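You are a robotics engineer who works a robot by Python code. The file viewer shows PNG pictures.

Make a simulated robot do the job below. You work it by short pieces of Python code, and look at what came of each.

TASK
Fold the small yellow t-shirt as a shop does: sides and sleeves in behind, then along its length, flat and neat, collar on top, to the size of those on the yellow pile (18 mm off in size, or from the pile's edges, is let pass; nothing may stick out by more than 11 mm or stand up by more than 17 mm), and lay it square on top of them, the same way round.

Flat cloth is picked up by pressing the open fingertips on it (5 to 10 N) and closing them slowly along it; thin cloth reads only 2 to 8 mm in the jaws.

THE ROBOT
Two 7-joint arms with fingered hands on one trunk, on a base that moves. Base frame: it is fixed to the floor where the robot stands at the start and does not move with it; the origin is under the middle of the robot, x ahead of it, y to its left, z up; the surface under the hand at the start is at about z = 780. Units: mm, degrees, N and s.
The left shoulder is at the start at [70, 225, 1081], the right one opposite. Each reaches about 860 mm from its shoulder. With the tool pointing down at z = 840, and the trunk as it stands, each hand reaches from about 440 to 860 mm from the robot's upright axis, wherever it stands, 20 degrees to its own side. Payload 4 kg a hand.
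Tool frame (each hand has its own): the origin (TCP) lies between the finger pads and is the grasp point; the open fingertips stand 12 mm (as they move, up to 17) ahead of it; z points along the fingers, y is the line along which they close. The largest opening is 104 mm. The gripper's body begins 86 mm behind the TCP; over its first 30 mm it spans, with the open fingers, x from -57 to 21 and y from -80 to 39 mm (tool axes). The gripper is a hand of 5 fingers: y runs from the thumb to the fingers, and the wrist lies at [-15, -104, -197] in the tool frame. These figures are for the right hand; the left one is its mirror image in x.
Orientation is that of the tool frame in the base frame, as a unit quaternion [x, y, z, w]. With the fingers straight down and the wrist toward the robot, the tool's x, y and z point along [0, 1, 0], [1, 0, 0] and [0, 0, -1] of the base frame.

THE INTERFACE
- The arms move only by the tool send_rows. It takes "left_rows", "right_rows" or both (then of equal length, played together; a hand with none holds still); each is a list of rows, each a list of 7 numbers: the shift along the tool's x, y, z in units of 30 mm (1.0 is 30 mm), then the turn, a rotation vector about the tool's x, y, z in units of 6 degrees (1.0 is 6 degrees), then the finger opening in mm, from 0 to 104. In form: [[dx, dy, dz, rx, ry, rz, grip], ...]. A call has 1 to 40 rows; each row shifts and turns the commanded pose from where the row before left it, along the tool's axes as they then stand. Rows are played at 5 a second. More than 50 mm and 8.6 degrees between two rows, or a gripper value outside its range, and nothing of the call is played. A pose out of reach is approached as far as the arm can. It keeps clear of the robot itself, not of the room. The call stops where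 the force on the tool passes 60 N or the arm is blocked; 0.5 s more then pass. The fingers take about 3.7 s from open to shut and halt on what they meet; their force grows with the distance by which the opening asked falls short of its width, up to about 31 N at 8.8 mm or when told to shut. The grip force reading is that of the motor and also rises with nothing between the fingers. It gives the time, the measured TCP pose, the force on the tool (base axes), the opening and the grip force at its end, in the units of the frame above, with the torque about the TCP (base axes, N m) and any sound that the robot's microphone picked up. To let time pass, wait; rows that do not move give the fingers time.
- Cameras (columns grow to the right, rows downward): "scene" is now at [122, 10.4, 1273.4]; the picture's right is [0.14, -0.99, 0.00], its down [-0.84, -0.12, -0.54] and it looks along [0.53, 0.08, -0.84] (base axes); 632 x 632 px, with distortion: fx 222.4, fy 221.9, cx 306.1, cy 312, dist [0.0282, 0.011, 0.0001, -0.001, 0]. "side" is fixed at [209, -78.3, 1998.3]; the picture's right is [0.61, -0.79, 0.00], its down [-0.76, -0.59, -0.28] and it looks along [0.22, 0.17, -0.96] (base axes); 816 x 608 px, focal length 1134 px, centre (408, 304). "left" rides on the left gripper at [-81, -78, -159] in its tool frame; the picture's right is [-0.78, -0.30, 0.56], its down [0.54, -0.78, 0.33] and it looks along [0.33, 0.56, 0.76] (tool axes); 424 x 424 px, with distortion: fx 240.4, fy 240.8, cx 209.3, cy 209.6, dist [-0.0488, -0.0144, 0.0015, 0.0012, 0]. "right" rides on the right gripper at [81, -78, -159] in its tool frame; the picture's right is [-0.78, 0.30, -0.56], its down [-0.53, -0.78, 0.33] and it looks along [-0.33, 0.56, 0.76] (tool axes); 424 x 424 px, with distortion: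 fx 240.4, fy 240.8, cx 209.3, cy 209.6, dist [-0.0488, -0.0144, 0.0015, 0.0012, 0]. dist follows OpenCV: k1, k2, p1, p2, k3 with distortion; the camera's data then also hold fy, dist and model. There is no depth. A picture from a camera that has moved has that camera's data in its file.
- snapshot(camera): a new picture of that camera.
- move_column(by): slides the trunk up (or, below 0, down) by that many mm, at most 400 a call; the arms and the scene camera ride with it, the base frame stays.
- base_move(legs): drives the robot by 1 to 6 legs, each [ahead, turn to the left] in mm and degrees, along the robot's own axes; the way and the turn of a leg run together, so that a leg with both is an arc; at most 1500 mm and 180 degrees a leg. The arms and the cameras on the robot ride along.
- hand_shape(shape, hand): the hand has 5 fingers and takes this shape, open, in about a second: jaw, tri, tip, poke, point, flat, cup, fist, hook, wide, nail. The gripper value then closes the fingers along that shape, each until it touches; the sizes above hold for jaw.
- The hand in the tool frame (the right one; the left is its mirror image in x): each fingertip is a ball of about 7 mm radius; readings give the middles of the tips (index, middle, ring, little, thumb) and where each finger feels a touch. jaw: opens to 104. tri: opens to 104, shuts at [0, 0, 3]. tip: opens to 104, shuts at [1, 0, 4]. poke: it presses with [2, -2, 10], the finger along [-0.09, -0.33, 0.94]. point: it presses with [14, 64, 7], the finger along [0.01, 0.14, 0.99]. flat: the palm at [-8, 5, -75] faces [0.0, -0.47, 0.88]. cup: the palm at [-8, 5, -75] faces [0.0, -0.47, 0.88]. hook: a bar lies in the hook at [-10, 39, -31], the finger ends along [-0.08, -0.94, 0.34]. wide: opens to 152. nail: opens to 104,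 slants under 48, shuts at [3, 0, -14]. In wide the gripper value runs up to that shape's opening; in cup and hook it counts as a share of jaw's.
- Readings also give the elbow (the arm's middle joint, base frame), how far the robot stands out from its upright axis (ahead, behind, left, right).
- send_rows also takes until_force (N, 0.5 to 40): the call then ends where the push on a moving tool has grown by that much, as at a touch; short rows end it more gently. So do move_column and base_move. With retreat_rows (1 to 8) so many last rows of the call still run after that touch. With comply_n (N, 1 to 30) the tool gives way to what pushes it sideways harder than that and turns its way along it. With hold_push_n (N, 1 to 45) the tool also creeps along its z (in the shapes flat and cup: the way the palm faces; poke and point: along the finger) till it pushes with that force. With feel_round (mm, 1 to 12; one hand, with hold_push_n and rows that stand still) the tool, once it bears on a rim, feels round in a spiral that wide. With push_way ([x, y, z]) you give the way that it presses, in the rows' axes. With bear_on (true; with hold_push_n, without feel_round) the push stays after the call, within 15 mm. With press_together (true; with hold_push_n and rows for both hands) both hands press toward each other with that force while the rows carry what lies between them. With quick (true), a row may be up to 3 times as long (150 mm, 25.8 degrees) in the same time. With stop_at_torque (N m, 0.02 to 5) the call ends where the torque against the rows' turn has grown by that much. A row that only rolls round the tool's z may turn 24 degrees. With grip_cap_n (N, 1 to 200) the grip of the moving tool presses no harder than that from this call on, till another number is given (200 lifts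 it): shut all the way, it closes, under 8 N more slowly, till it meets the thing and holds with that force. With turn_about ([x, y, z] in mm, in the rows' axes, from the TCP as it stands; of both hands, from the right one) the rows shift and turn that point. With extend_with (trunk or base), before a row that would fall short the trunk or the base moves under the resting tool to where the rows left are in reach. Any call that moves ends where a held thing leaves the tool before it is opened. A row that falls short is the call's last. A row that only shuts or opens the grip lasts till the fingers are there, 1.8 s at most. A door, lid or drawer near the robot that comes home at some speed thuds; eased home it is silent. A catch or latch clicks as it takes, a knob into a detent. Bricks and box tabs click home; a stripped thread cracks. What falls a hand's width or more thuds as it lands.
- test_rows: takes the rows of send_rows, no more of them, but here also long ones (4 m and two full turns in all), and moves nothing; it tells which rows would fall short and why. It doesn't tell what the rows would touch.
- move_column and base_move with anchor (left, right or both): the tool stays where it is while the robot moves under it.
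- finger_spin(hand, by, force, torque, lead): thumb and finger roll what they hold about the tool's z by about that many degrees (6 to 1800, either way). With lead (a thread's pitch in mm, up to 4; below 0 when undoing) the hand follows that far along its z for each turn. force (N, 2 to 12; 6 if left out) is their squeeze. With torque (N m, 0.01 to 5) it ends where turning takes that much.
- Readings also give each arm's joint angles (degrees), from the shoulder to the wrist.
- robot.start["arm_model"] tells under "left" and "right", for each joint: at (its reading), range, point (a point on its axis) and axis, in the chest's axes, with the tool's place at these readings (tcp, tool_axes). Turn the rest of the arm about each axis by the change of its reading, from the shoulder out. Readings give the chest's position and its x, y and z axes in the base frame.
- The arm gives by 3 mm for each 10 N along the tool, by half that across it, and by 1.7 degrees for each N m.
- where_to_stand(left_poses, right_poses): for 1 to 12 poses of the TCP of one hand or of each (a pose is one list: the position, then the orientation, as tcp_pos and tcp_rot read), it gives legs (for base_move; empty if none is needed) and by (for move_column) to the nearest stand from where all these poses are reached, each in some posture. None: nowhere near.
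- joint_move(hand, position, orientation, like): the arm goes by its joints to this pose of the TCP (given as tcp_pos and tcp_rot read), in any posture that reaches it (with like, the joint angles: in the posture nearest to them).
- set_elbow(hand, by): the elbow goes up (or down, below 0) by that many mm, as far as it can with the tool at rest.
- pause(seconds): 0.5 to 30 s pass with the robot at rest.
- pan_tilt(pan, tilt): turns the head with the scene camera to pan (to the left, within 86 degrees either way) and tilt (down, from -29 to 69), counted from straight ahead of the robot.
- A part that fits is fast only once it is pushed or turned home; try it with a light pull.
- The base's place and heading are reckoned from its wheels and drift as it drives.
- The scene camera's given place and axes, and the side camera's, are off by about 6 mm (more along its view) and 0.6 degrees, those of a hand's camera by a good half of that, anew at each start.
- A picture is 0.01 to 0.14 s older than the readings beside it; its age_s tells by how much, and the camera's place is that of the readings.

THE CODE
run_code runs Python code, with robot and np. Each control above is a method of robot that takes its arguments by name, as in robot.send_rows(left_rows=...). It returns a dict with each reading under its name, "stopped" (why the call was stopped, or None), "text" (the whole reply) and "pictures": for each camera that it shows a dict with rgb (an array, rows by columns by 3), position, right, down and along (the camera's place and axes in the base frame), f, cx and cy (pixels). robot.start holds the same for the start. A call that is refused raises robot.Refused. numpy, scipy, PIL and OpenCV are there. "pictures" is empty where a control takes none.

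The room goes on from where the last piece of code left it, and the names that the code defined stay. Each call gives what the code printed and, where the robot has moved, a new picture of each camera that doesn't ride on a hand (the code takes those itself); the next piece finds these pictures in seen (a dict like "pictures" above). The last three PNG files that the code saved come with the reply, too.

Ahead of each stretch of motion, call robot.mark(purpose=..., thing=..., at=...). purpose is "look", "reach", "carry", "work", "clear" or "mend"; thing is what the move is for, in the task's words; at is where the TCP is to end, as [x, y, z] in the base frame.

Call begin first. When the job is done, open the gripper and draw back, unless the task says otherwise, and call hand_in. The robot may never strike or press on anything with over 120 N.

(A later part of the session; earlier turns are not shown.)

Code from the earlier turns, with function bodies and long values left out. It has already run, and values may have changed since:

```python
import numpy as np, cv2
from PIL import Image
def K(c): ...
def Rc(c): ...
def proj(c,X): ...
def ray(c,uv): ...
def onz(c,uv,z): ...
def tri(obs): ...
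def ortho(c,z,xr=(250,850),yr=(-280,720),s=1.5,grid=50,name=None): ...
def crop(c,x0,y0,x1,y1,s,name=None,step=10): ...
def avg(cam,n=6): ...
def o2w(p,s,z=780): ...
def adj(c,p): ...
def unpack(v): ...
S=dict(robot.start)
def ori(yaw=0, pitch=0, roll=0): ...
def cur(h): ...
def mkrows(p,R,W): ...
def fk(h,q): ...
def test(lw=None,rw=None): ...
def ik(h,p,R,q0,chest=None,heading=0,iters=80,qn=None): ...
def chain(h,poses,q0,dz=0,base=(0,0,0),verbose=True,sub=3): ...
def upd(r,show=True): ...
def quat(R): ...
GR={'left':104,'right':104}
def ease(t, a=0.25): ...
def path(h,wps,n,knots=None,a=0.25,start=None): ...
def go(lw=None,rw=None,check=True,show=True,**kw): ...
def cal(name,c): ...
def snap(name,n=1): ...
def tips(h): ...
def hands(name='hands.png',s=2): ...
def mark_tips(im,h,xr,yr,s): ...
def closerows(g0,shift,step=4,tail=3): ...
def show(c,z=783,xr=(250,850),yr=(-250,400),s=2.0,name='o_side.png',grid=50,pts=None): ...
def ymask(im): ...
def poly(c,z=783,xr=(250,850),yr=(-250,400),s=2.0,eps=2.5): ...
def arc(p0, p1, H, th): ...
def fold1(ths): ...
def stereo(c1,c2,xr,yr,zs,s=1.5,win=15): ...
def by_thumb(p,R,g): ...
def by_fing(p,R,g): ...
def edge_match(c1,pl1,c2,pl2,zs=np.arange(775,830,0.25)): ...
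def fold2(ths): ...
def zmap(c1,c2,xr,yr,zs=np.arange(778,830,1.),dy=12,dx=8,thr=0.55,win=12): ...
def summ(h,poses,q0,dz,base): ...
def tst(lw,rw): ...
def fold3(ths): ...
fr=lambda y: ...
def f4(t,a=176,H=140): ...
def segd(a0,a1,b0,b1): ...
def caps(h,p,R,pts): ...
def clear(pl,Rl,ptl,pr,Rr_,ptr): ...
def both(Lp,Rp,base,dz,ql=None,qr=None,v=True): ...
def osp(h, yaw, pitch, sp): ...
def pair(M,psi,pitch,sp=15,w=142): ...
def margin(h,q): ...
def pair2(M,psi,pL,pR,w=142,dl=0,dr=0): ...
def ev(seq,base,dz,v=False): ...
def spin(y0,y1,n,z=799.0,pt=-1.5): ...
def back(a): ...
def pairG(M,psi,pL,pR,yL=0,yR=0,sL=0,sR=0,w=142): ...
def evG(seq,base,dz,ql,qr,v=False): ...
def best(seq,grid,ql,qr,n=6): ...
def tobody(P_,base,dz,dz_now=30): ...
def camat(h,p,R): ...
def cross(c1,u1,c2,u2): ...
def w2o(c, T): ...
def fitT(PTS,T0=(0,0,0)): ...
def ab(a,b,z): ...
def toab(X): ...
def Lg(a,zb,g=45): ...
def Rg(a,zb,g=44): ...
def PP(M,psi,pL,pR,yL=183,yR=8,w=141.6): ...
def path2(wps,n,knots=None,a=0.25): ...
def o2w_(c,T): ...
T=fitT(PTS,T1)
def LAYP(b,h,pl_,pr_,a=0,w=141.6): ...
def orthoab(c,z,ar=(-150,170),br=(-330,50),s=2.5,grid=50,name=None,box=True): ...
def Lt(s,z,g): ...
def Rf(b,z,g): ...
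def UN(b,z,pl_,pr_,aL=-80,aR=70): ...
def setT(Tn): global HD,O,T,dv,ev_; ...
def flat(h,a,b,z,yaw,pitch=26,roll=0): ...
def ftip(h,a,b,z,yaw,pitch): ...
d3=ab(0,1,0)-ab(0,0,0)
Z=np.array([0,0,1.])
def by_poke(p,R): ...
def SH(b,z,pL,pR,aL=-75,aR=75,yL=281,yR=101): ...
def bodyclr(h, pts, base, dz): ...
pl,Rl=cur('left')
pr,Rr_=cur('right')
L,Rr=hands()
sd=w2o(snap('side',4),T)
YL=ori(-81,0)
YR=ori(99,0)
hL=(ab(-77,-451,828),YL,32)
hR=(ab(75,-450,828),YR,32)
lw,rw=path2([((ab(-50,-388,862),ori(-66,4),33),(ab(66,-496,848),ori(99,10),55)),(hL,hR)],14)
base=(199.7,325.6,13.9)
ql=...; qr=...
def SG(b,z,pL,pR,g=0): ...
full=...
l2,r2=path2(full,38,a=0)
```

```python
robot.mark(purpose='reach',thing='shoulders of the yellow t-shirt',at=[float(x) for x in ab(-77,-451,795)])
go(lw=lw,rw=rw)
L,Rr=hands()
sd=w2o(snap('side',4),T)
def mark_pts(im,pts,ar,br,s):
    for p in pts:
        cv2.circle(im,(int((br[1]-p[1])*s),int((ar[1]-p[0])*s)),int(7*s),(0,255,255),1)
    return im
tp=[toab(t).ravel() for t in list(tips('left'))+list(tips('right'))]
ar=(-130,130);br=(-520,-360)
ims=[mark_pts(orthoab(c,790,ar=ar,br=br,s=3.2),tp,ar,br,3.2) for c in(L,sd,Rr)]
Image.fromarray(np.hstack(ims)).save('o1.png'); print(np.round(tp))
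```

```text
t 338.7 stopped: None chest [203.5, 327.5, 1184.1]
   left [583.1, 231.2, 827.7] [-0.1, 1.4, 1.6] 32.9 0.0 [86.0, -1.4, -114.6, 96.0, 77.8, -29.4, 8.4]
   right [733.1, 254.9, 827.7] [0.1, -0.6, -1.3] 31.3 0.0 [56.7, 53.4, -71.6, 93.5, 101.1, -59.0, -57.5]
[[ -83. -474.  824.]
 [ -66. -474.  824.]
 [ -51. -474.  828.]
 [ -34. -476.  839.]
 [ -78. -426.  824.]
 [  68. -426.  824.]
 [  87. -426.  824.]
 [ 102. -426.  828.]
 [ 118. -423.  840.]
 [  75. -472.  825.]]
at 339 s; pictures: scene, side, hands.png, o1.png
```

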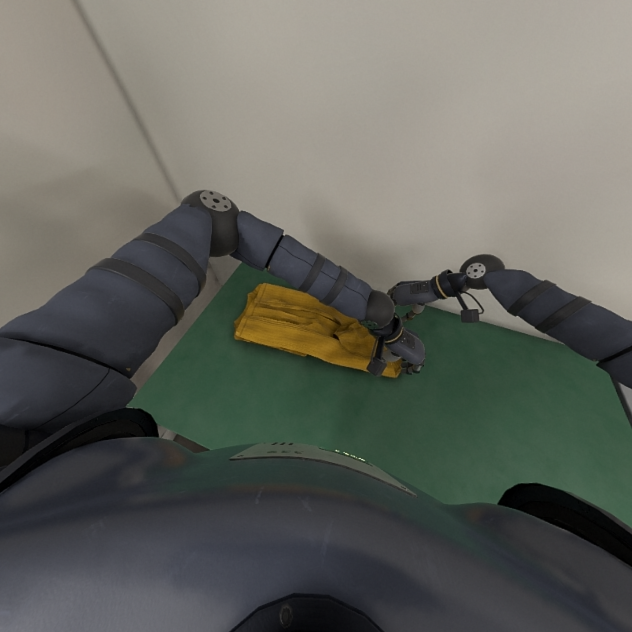

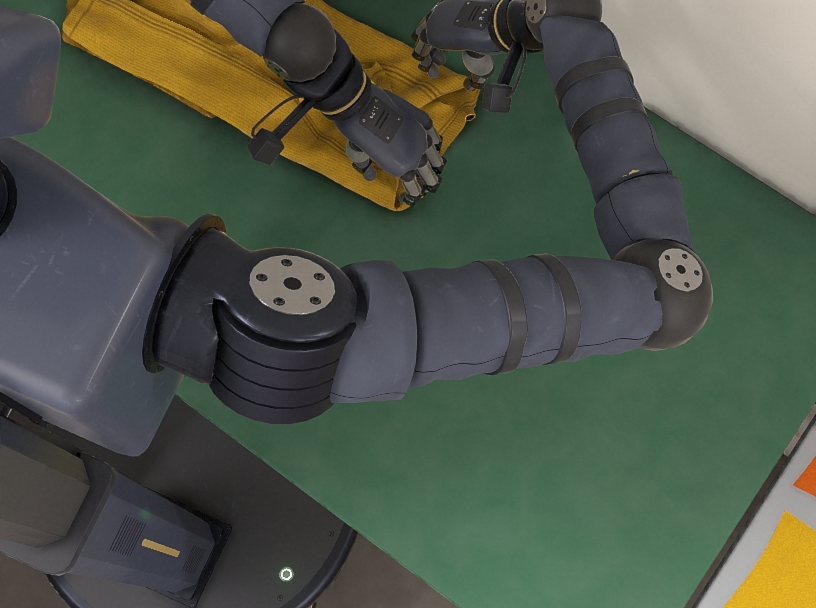

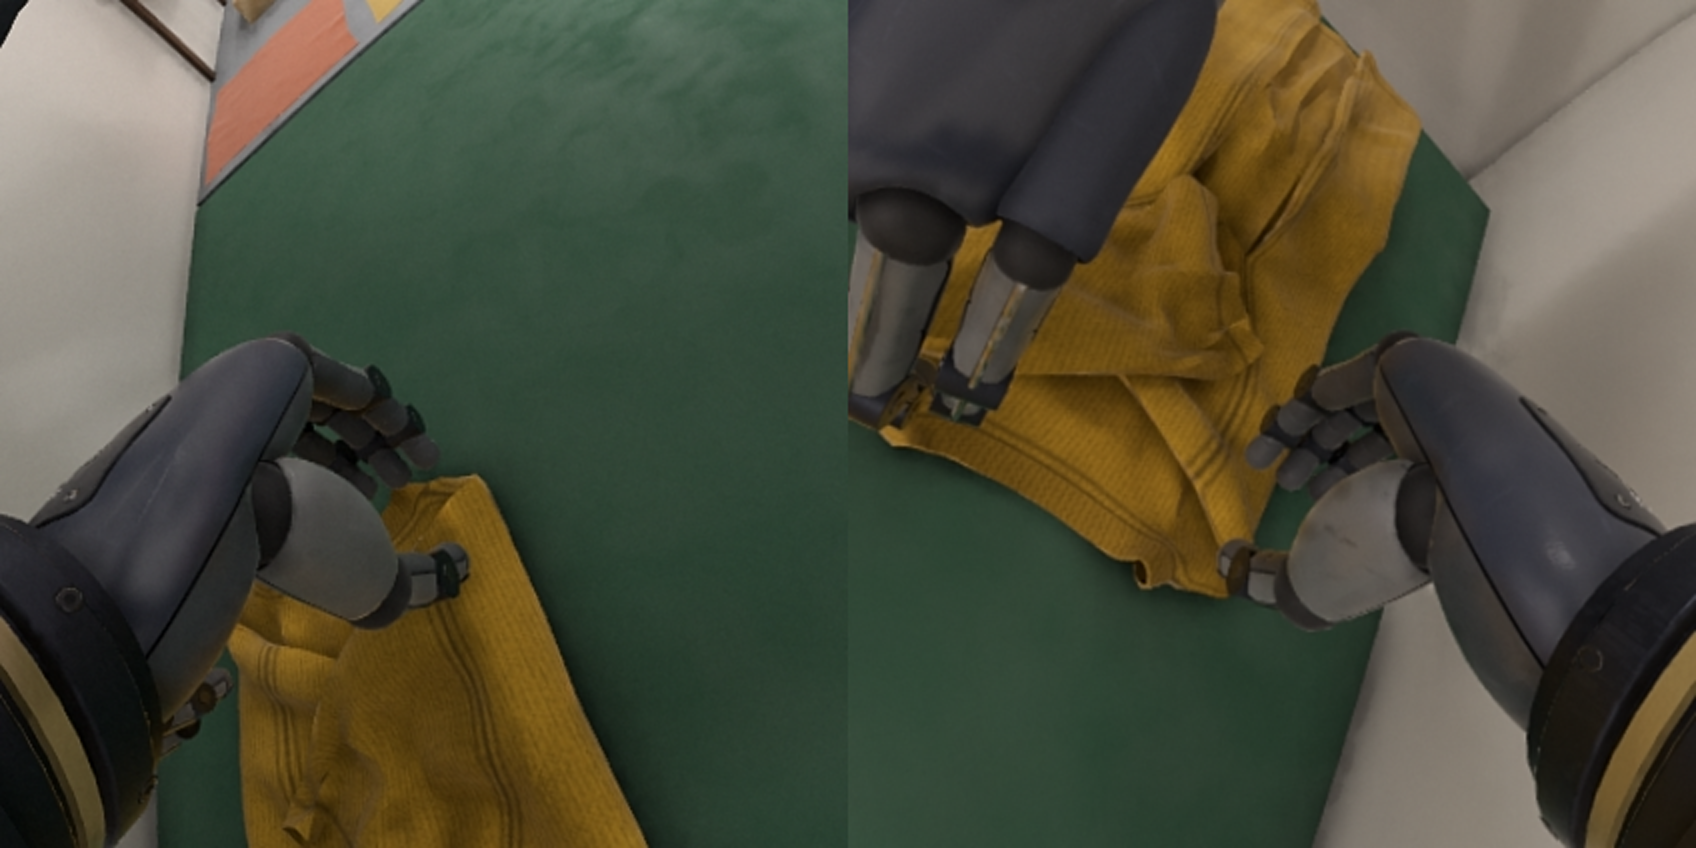

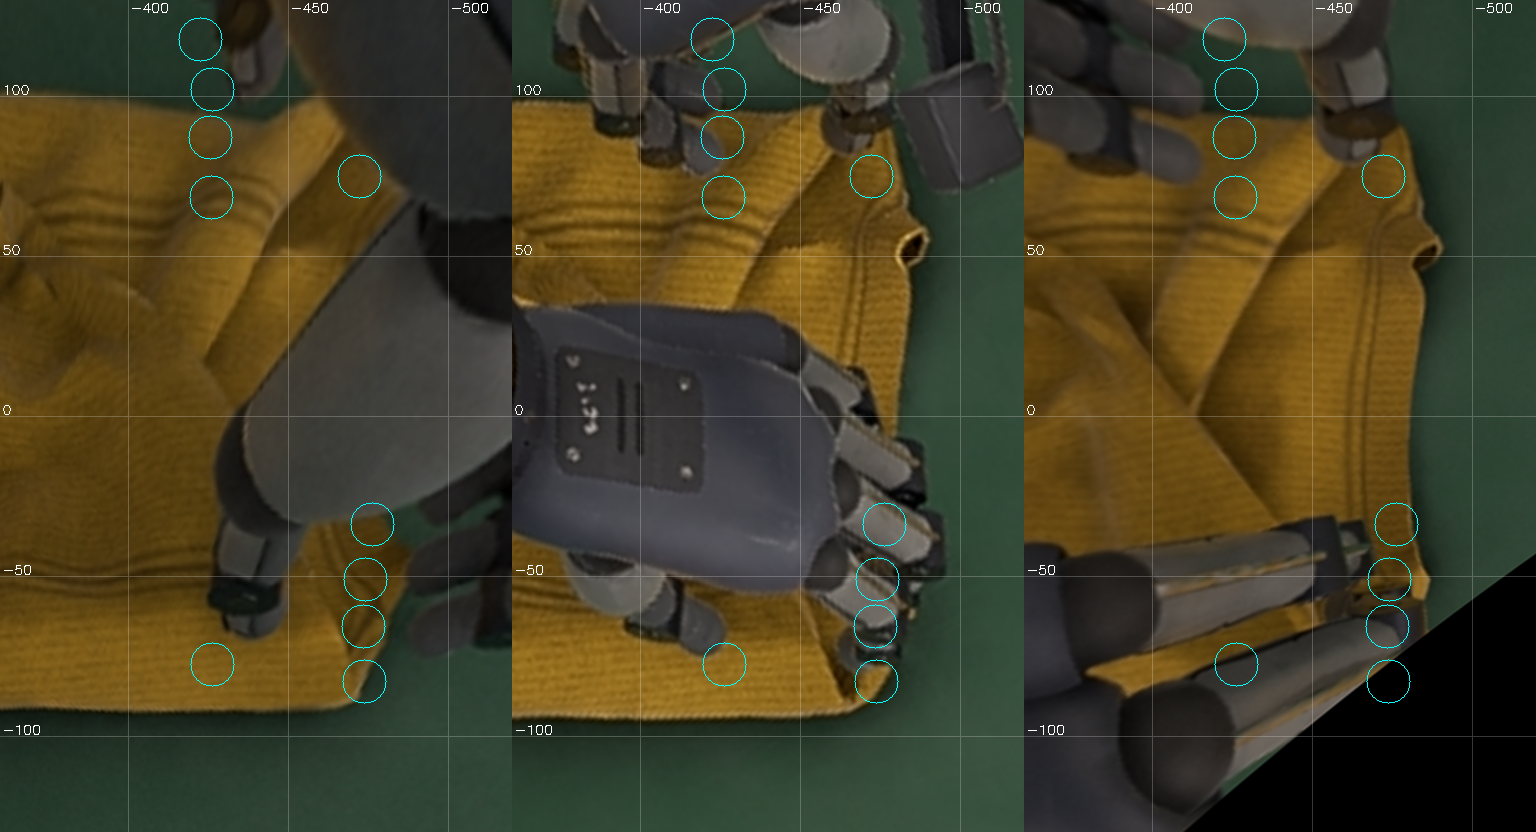

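```python
wL=(ab(-75,-449,798),YL,32); wR=(ab(75,-449.5,798),YR,32)
robot.mark(purpose='reach',thing='shoulders of the yellow t-shirt',at=[float(x) for x in ab(-75,-435,793)])
go(lw=path('left',[wL],6),rw=path('right',[wR],6))
st=[[0,0,0,0,0,0,32]]*3
r=upd(robot.send_rows(left_rows=st+closerows(32,-13),right_rows=st+closerows(32,13),hold_push_n=8,grip_cap_n=22)); GR['left']=GR['right']=0
print(S['left_fingertips'],S['right_fingertips'])
L,Rr=hands()
sd=w2o(snap('side',4),T)
orthoab(sd,792,ar=(-130,130),br=(-520,-200),s=3.5,name='o1.png')
```

```text
t 340.4 stopped: None chest [203.4, 327.2, 1185.3]
   left [585.0, 232.2, 798.8] [-0.3, 0.8, 0.9] 32.9 0.0 [79.8, -0.5, -113.8, 93.3, 73.0, -30.2, 6.5]
   right [733.7, 253.9, 798.4] [0.4, 0.3, -0.7] 32.4 0.1 [54.7, 52.0, -73.3, 90.4, 101.2, -56.3, -60.7]
t 343.7 stopped: None chest [201.8, 327.1, 1185.2]
   left [581.4, 243.4, 792.9] [-1.1, -0.6, 8.1] 5.9 21.8 [79.2, 1.4, -114.4, 94.4, 72.1, -29.4, 6.1]
   right [731.9, 267.6, 794.4] [-0.6, -0.8, 7.1] 8.6 22.0 [54.4, 50.2, -73.3, 89.9, 99.9, -55.5, -59.6]
[[-6.6, 11.9, 4.0], [11.5, 8.0, 2.4], [27.5, 6.3, -0.7], [43.2, 7.7, -12.0], [-0.8, -0.2, -1.3]] [[6.1, 12.5, 3.9], [-10.1, 11.3, 3.1], [-27.7, 7.3, 0.2], [-42.8, 9.6, -12.5], [1.1, -1.5, 0.3]]
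at 344 s; pictures: scene, side, hands.png, o1.png
```

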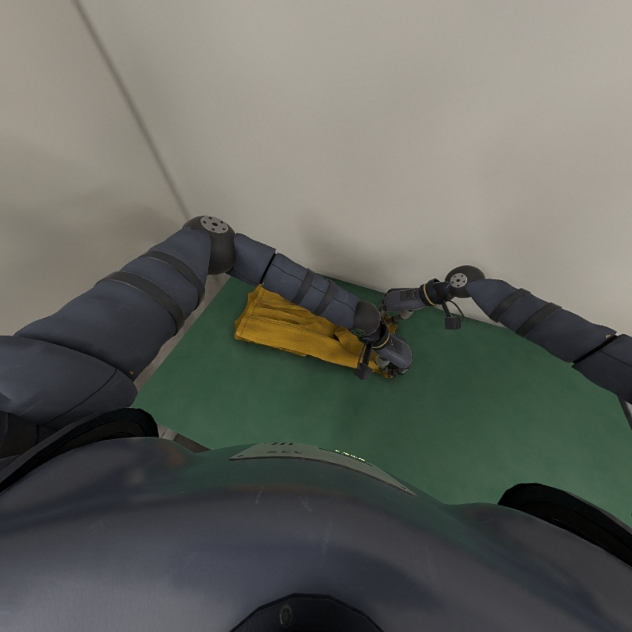

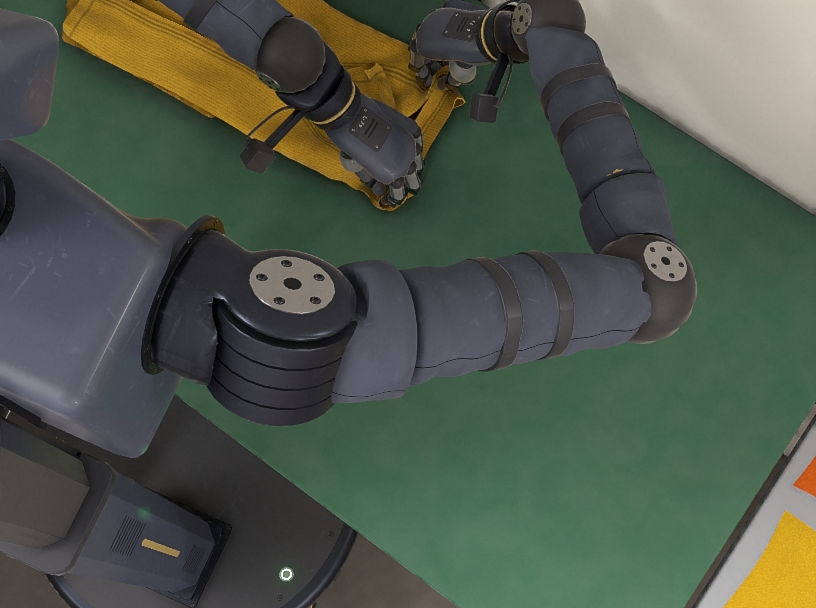

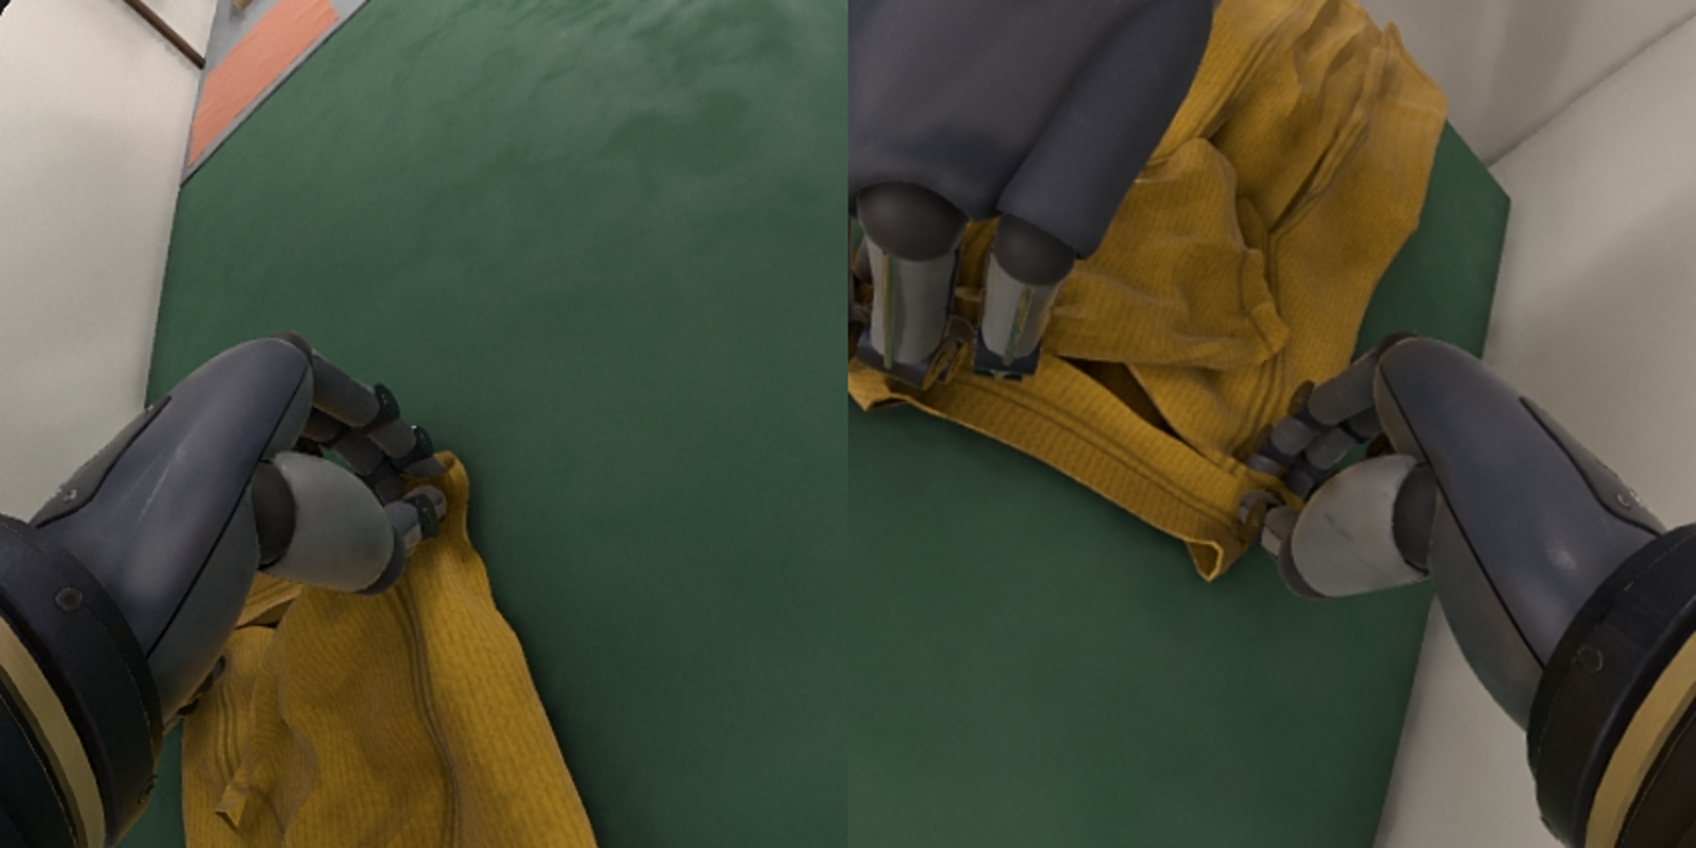

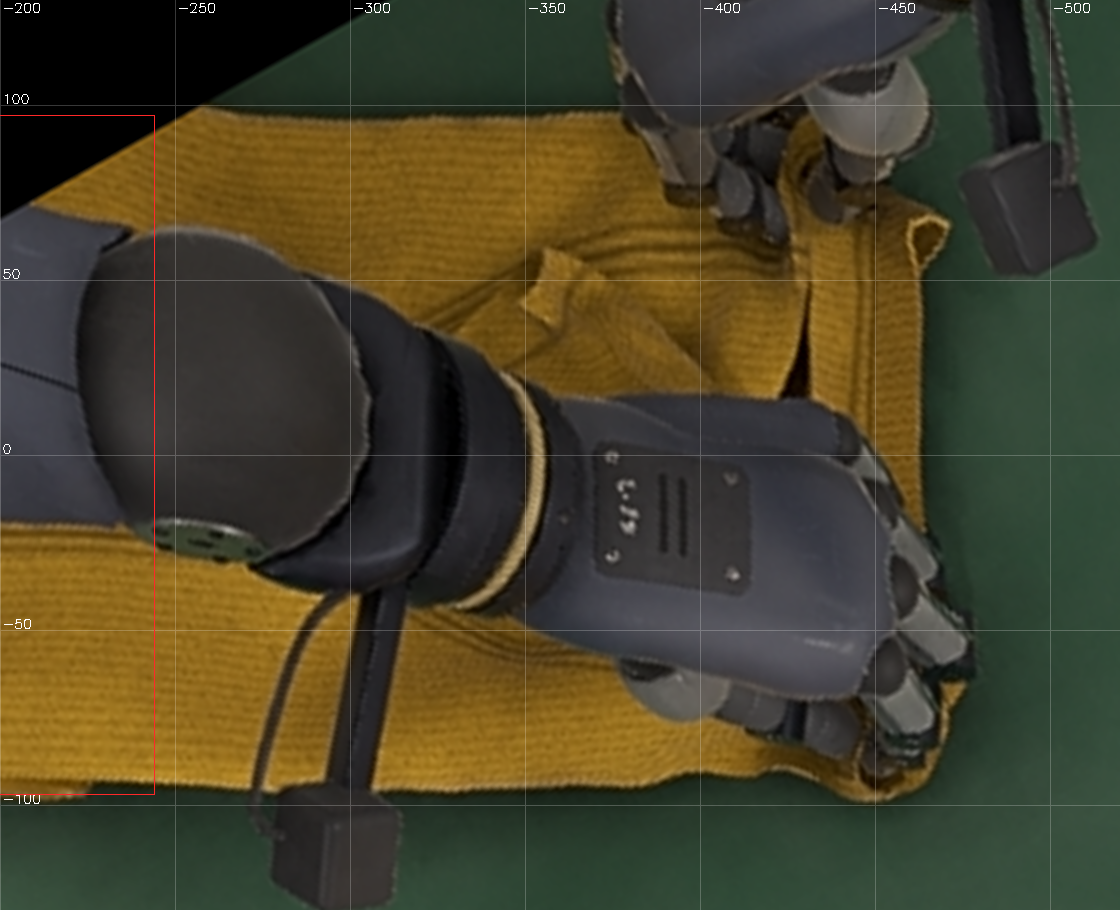

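```python
print(np.round(toab(cur('left')[0])),np.round(toab(cur('right')[0])))
def SG(b,z,pL=0,pR=0,g=0,aL=-77,aR=75.5): return (ab(aL,b,z),ori(-81,pL),g),(ab(aR,b,z),ori(99,pR),g)
wp=[SG(-435,815),SG(-426,868),SG(-398,927)]
lw,rw=path2(wp,10)
robot.mark(purpose='work',thing='collar half of the yellow t-shirt',at=[float(x) for x in wp[-1][0][0]])
go(lw=lw,rw=rw)
L,Rr=hands()
print(S['left_fingertips'],S['right_fingertips'])
```

```text
[[ -77. -438.  793.]] [[  75. -436.  794.]]
t 346.1 stopped: None chest [203.5, 327.3, 1183.9]
   left [576.6, 283.9, 923.0] [0.0, -1.6, 0.3] 5.9 21.8 [94.5, 10.7, -105.6, 109.2, 86.3, -38.2, 4.8]
   right [726.1, 306.8, 921.9] [0.8, 0.1, -1.3] 8.1 22.7 [67.2, 49.4, -70.4, 99.5, 99.9, -65.9, -42.4]
[[-6.6, 11.9, 4.0], [11.5, 8.0, 2.4], [26.5, 4.9, -0.3], [42.7, 6.4, -11.9], [-0.8, -0.2, -1.3]] [[5.3, 12.2, 3.9], [-10.1, 11.3, 3.1], [-28.5, 6.8, -0.8], [-43.6, 8.1, -12.4], [1.1, -1.5, 0.3]]
at 347 s; pictures: scene, side, hands.png
```

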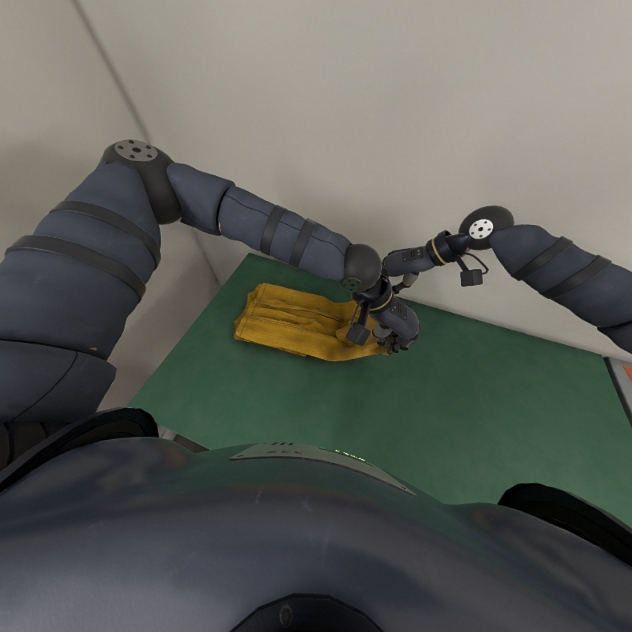

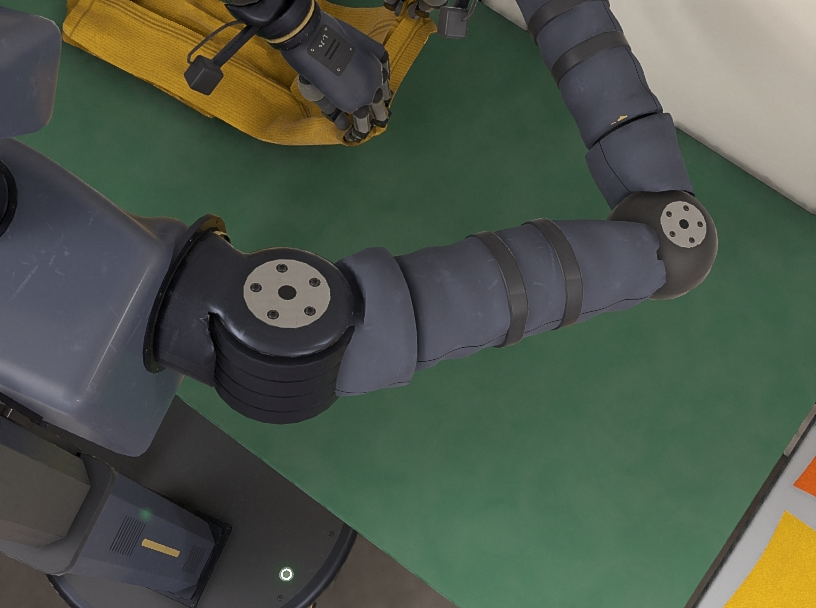

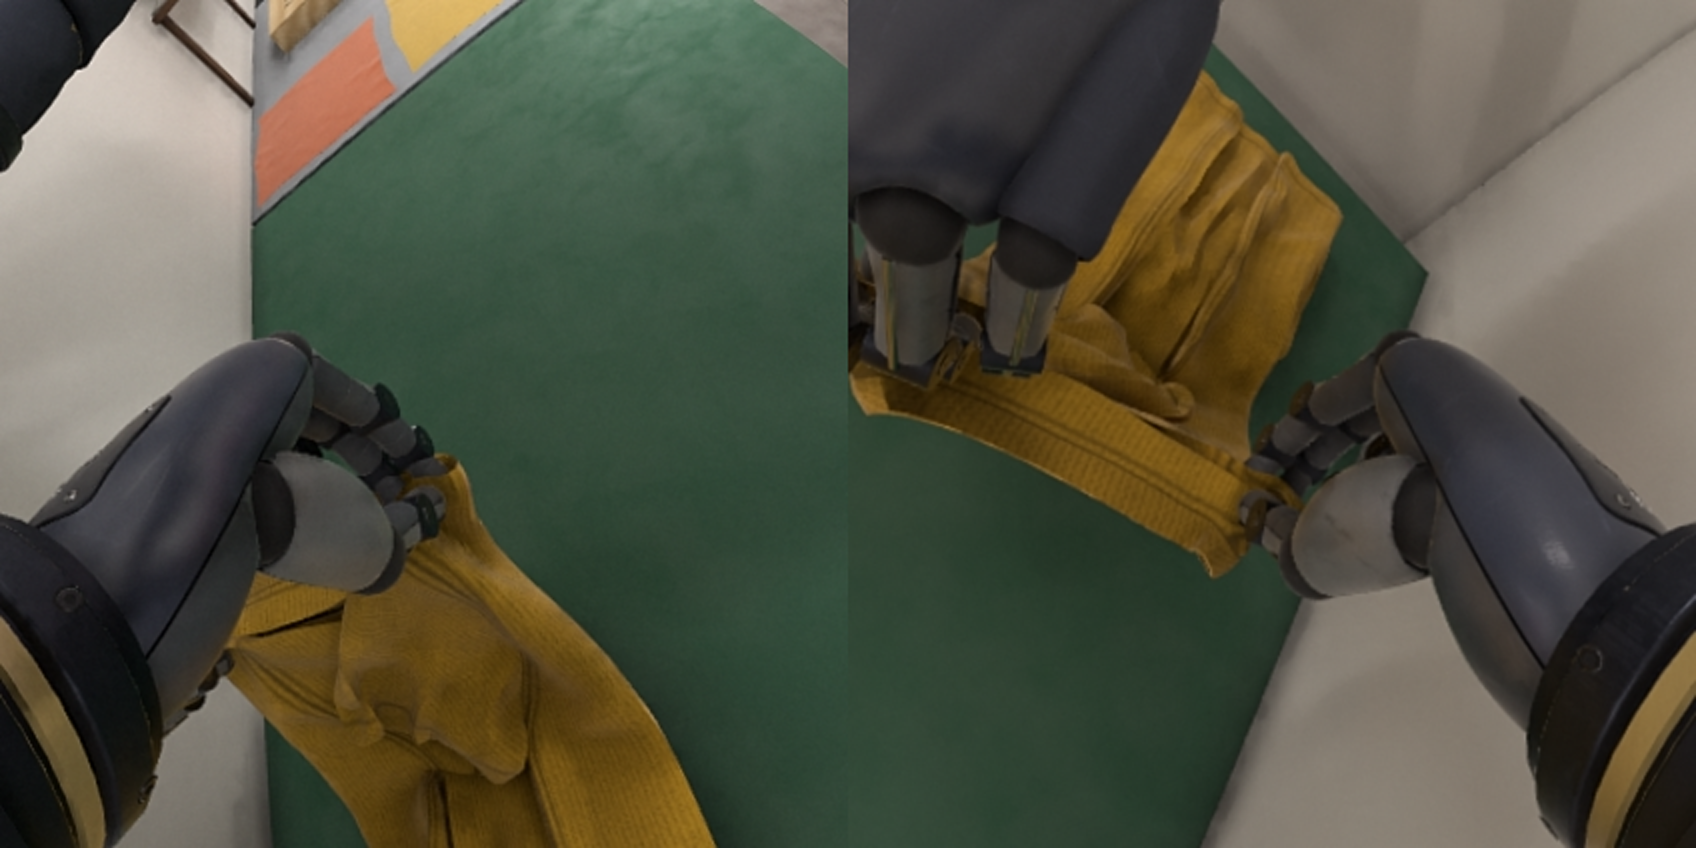

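```python
wp=[SG(-348,988),SG(-272,1016)]
lw,rw=path2(wp,10)
robot.mark(purpose='work',thing='collar half of the yellow t-shirt',at=[float(x) for x in wp[-1][0][0]])
go(lw=lw,rw=rw)
L,Rr=hands()
sc=snap('scene',3); sd=w2o(snap('side',3),T)
crop(sc,220,230,420,400,5,'s.png',20)
```

```text
t 348.8 stopped: None chest [203.6, 327.6, 1183.7]
   left [556.9, 408.2, 1015.1] [0.4, -0.9, -0.6] 5.9 21.8 [101.7, 36.0, -97.0, 122.7, 105.1, -48.4, -12.1]
   right [707.0, 430.8, 1015.5] [1.4, -0.5, -0.6] 8.1 21.5 [79.7, 31.3, -70.7, 95.3, 96.8, -70.7, -24.3]
at 349 s; pictures: scene, side, hands.png, s.png
```

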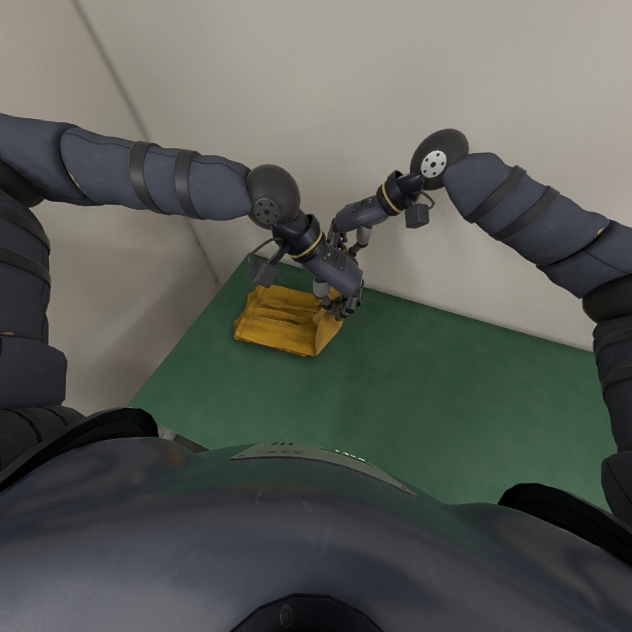

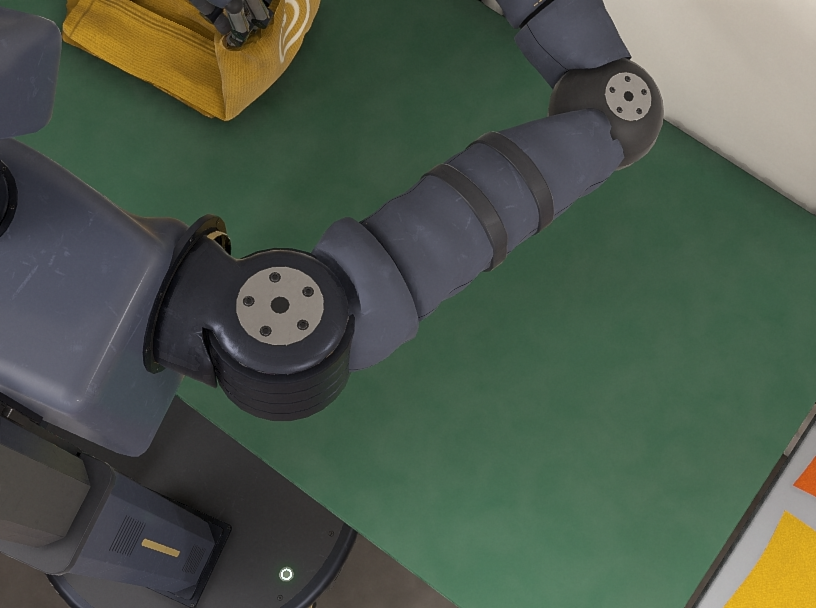

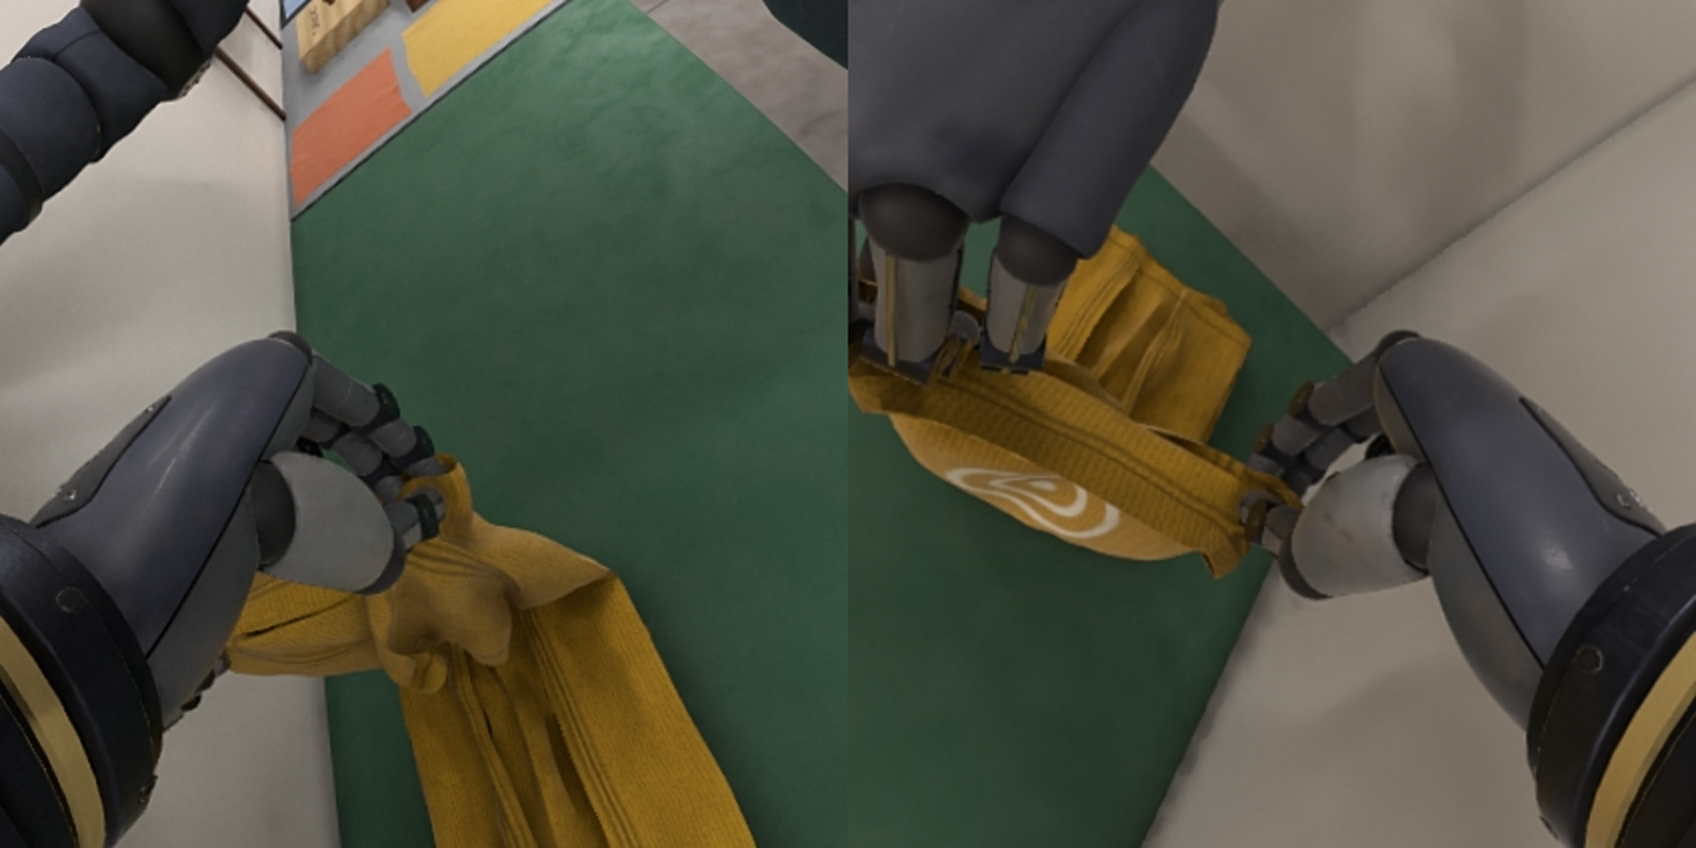

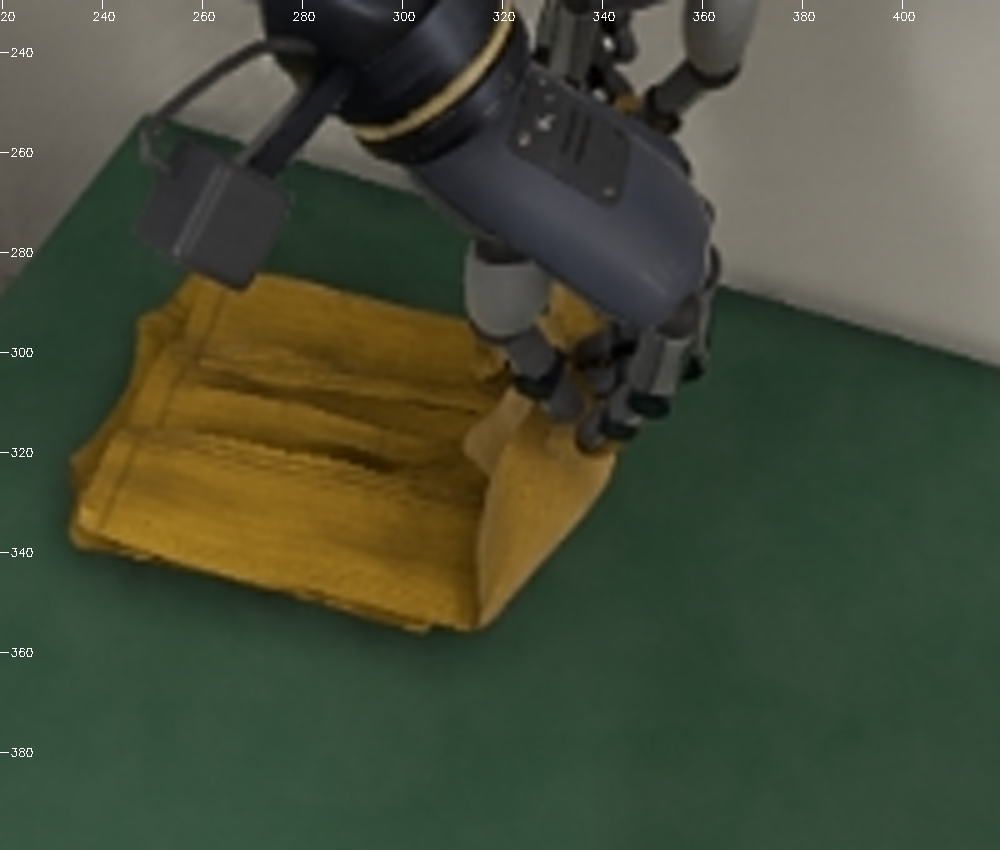

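```python
wp=[SG(-208,1003,2,-2,aL=-78,aR=76.5),SG(-165,963,4,-4,aL=-78,aR=76.5),SG(-128,926,6,-6,aL=-78,aR=76.5)]
lw,rw=path2(wp,12)
robot.mark(purpose='work',thing='collar half of the yellow t-shirt',at=[float(x) for x in ab(-78,-52,846)])
go(lw=lw,rw=rw)
L,Rr=hands()
sc=snap('scene',3); sd=w2o(snap('side',3),T)
crop(sc,200,230,400,400,5,'s.png',20)
```

```text
t 352.1 stopped: None chest [203.4, 327.7, 1183.4]
   left [533.6, 549.0, 926.2] [-0.9, -2.4, 1.3] 5.9 22.5 [85.3, 64.2, -98.9, 123.5, 113.0, -47.2, -49.8]
   right [686.2, 572.4, 925.9] [-0.6, -1.1, -0.3] 8.1 21.7 [77.3, 5.9, -80.2, 73.7, 86.2, -65.0, -21.2]
at 352 s; pictures: scene, side, hands.png, s.png
```

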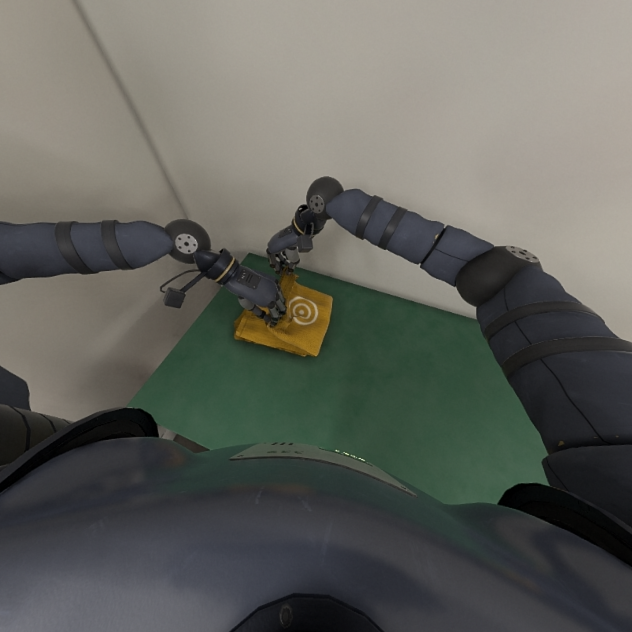

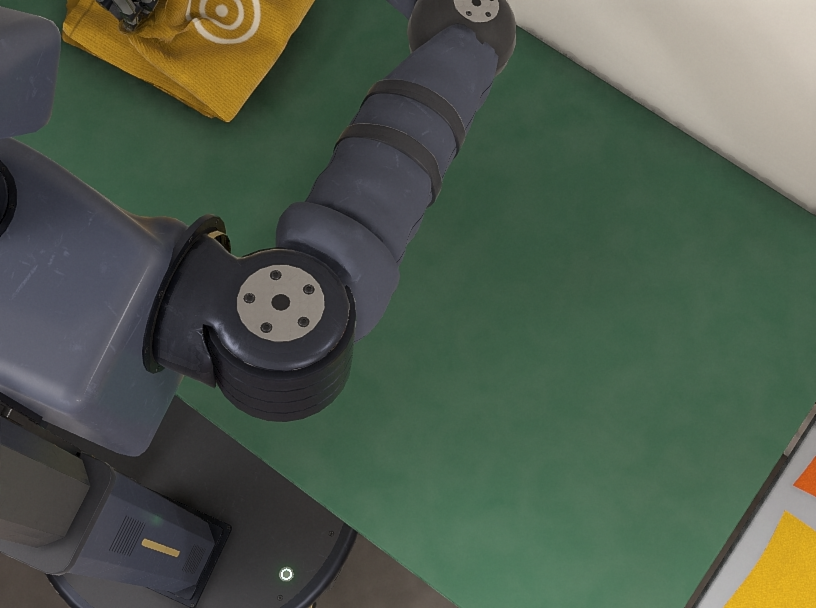

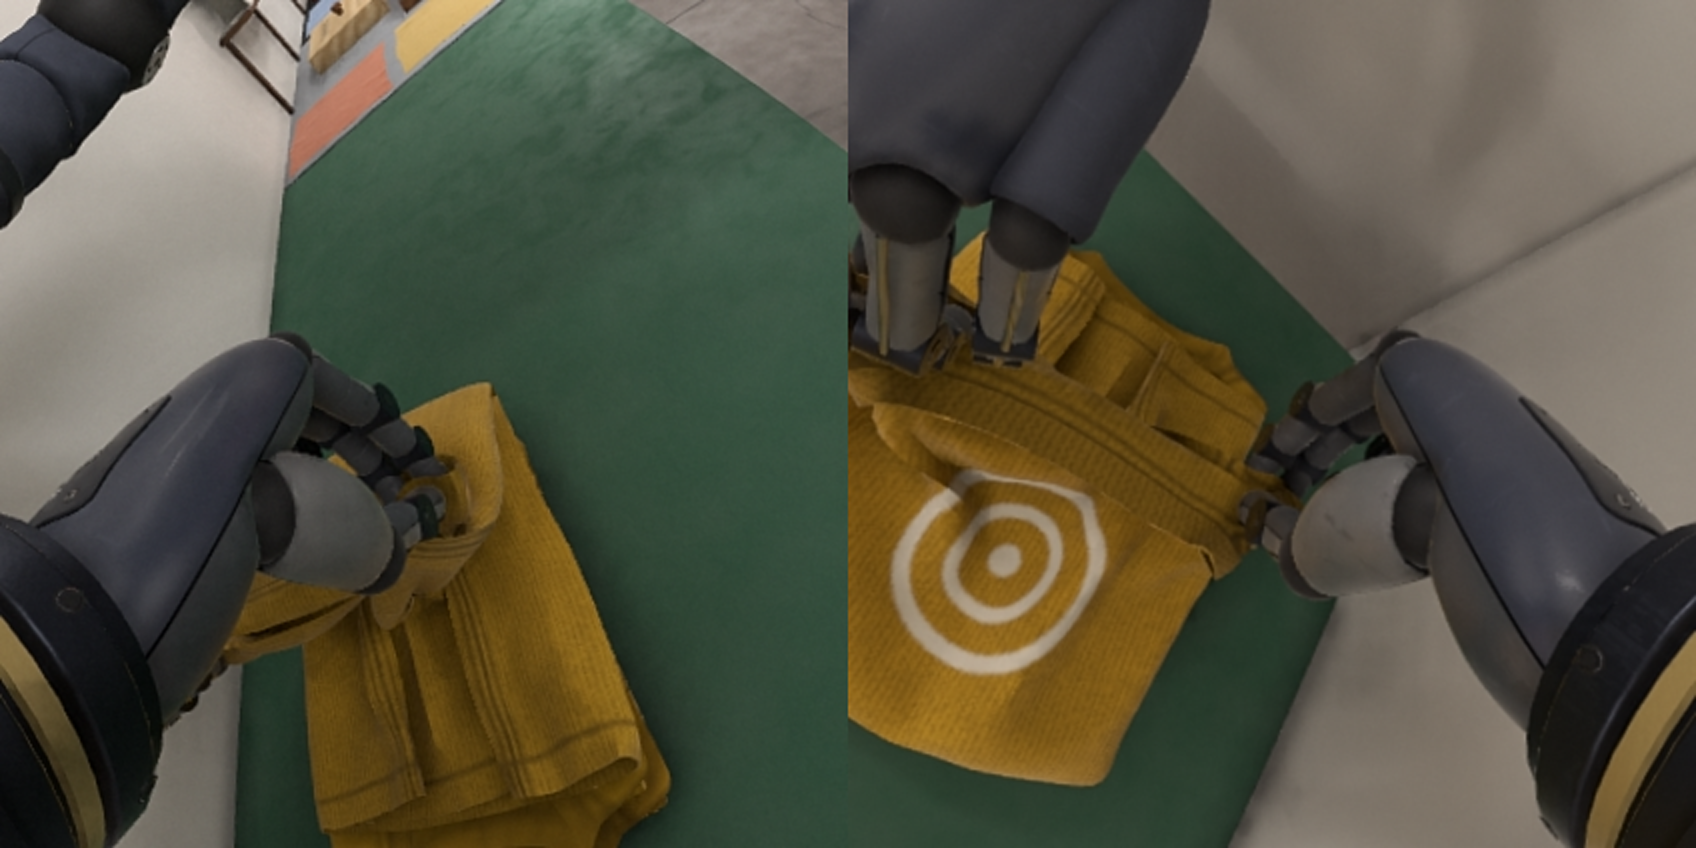

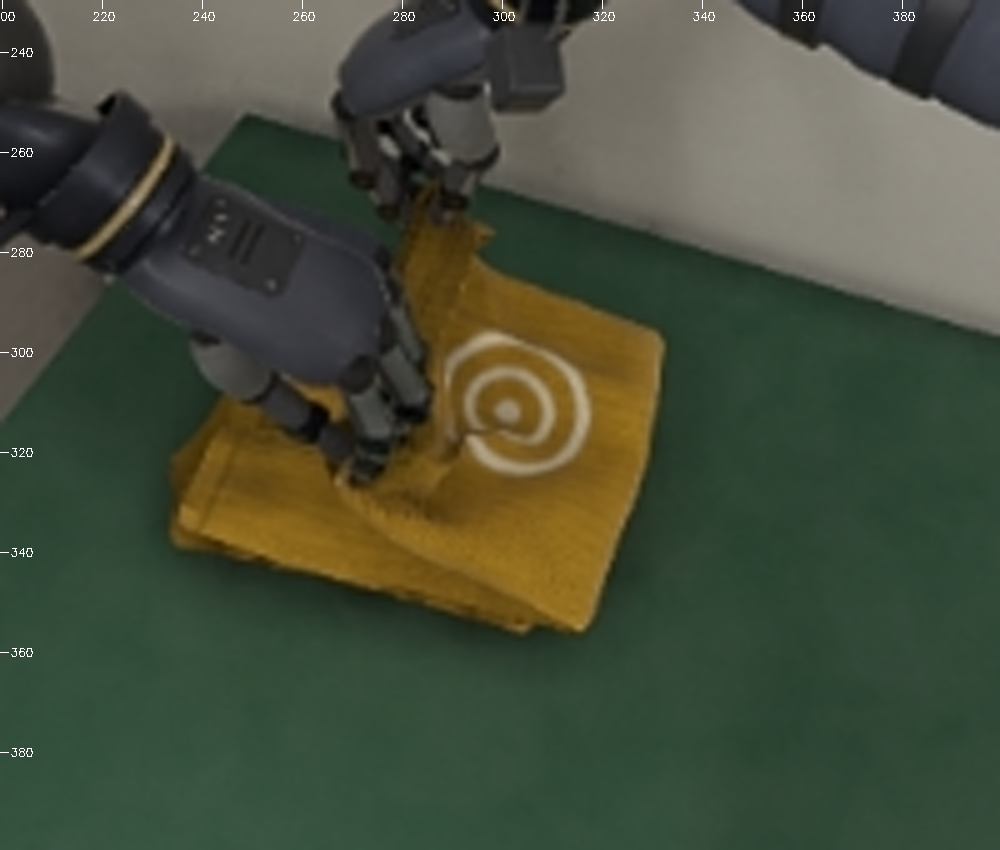

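```python
wp=[SG(-88,903,8,-8,aL=-78,aR=76.5),SG(-58,872,10,-10,aL=-78,aR=76.5)]
lw,rw=path2(wp,8)
go(lw=lw,rw=rw)
L,Rr=hands()
sc=snap('scene',3); sd=w2o(snap('side',3),T)
a=orthoab(Rr,840,ar=(-130,130),br=(-300,30),s=2.2)
b=orthoab(sd,835,ar=(-130,130),br=(-300,30),s=2.2)
c=orthoab(sc,840,ar=(-130,130),br=(-300,30),s=2.2)
d=orthoab(L,830,ar=(-130,130),br=(-300,30),s=2.2)
Image.fromarray(np.vstack([np.hstack([a,b]),np.hstack([c,d])])).save('o1.png')
```

```text
t 354.2 stopped: None chest [203.5, 327.5, 1184.3]
   left [523.5, 619.0, 872.3] [-1.1, -0.4, 1.4] 5.9 21.8 [74.9, 72.1, -97.8, 114.3, 123.9, -48.9, -75.2]
   right [676.3, 641.0, 871.6] [-0.5, -0.9, 0.3] 8.1 22.1 [76.8, -10.9, -87.6, 50.8, 88.8, -61.1, -26.5]
at 354 s; pictures: scene, side, hands.png, o1.png
```

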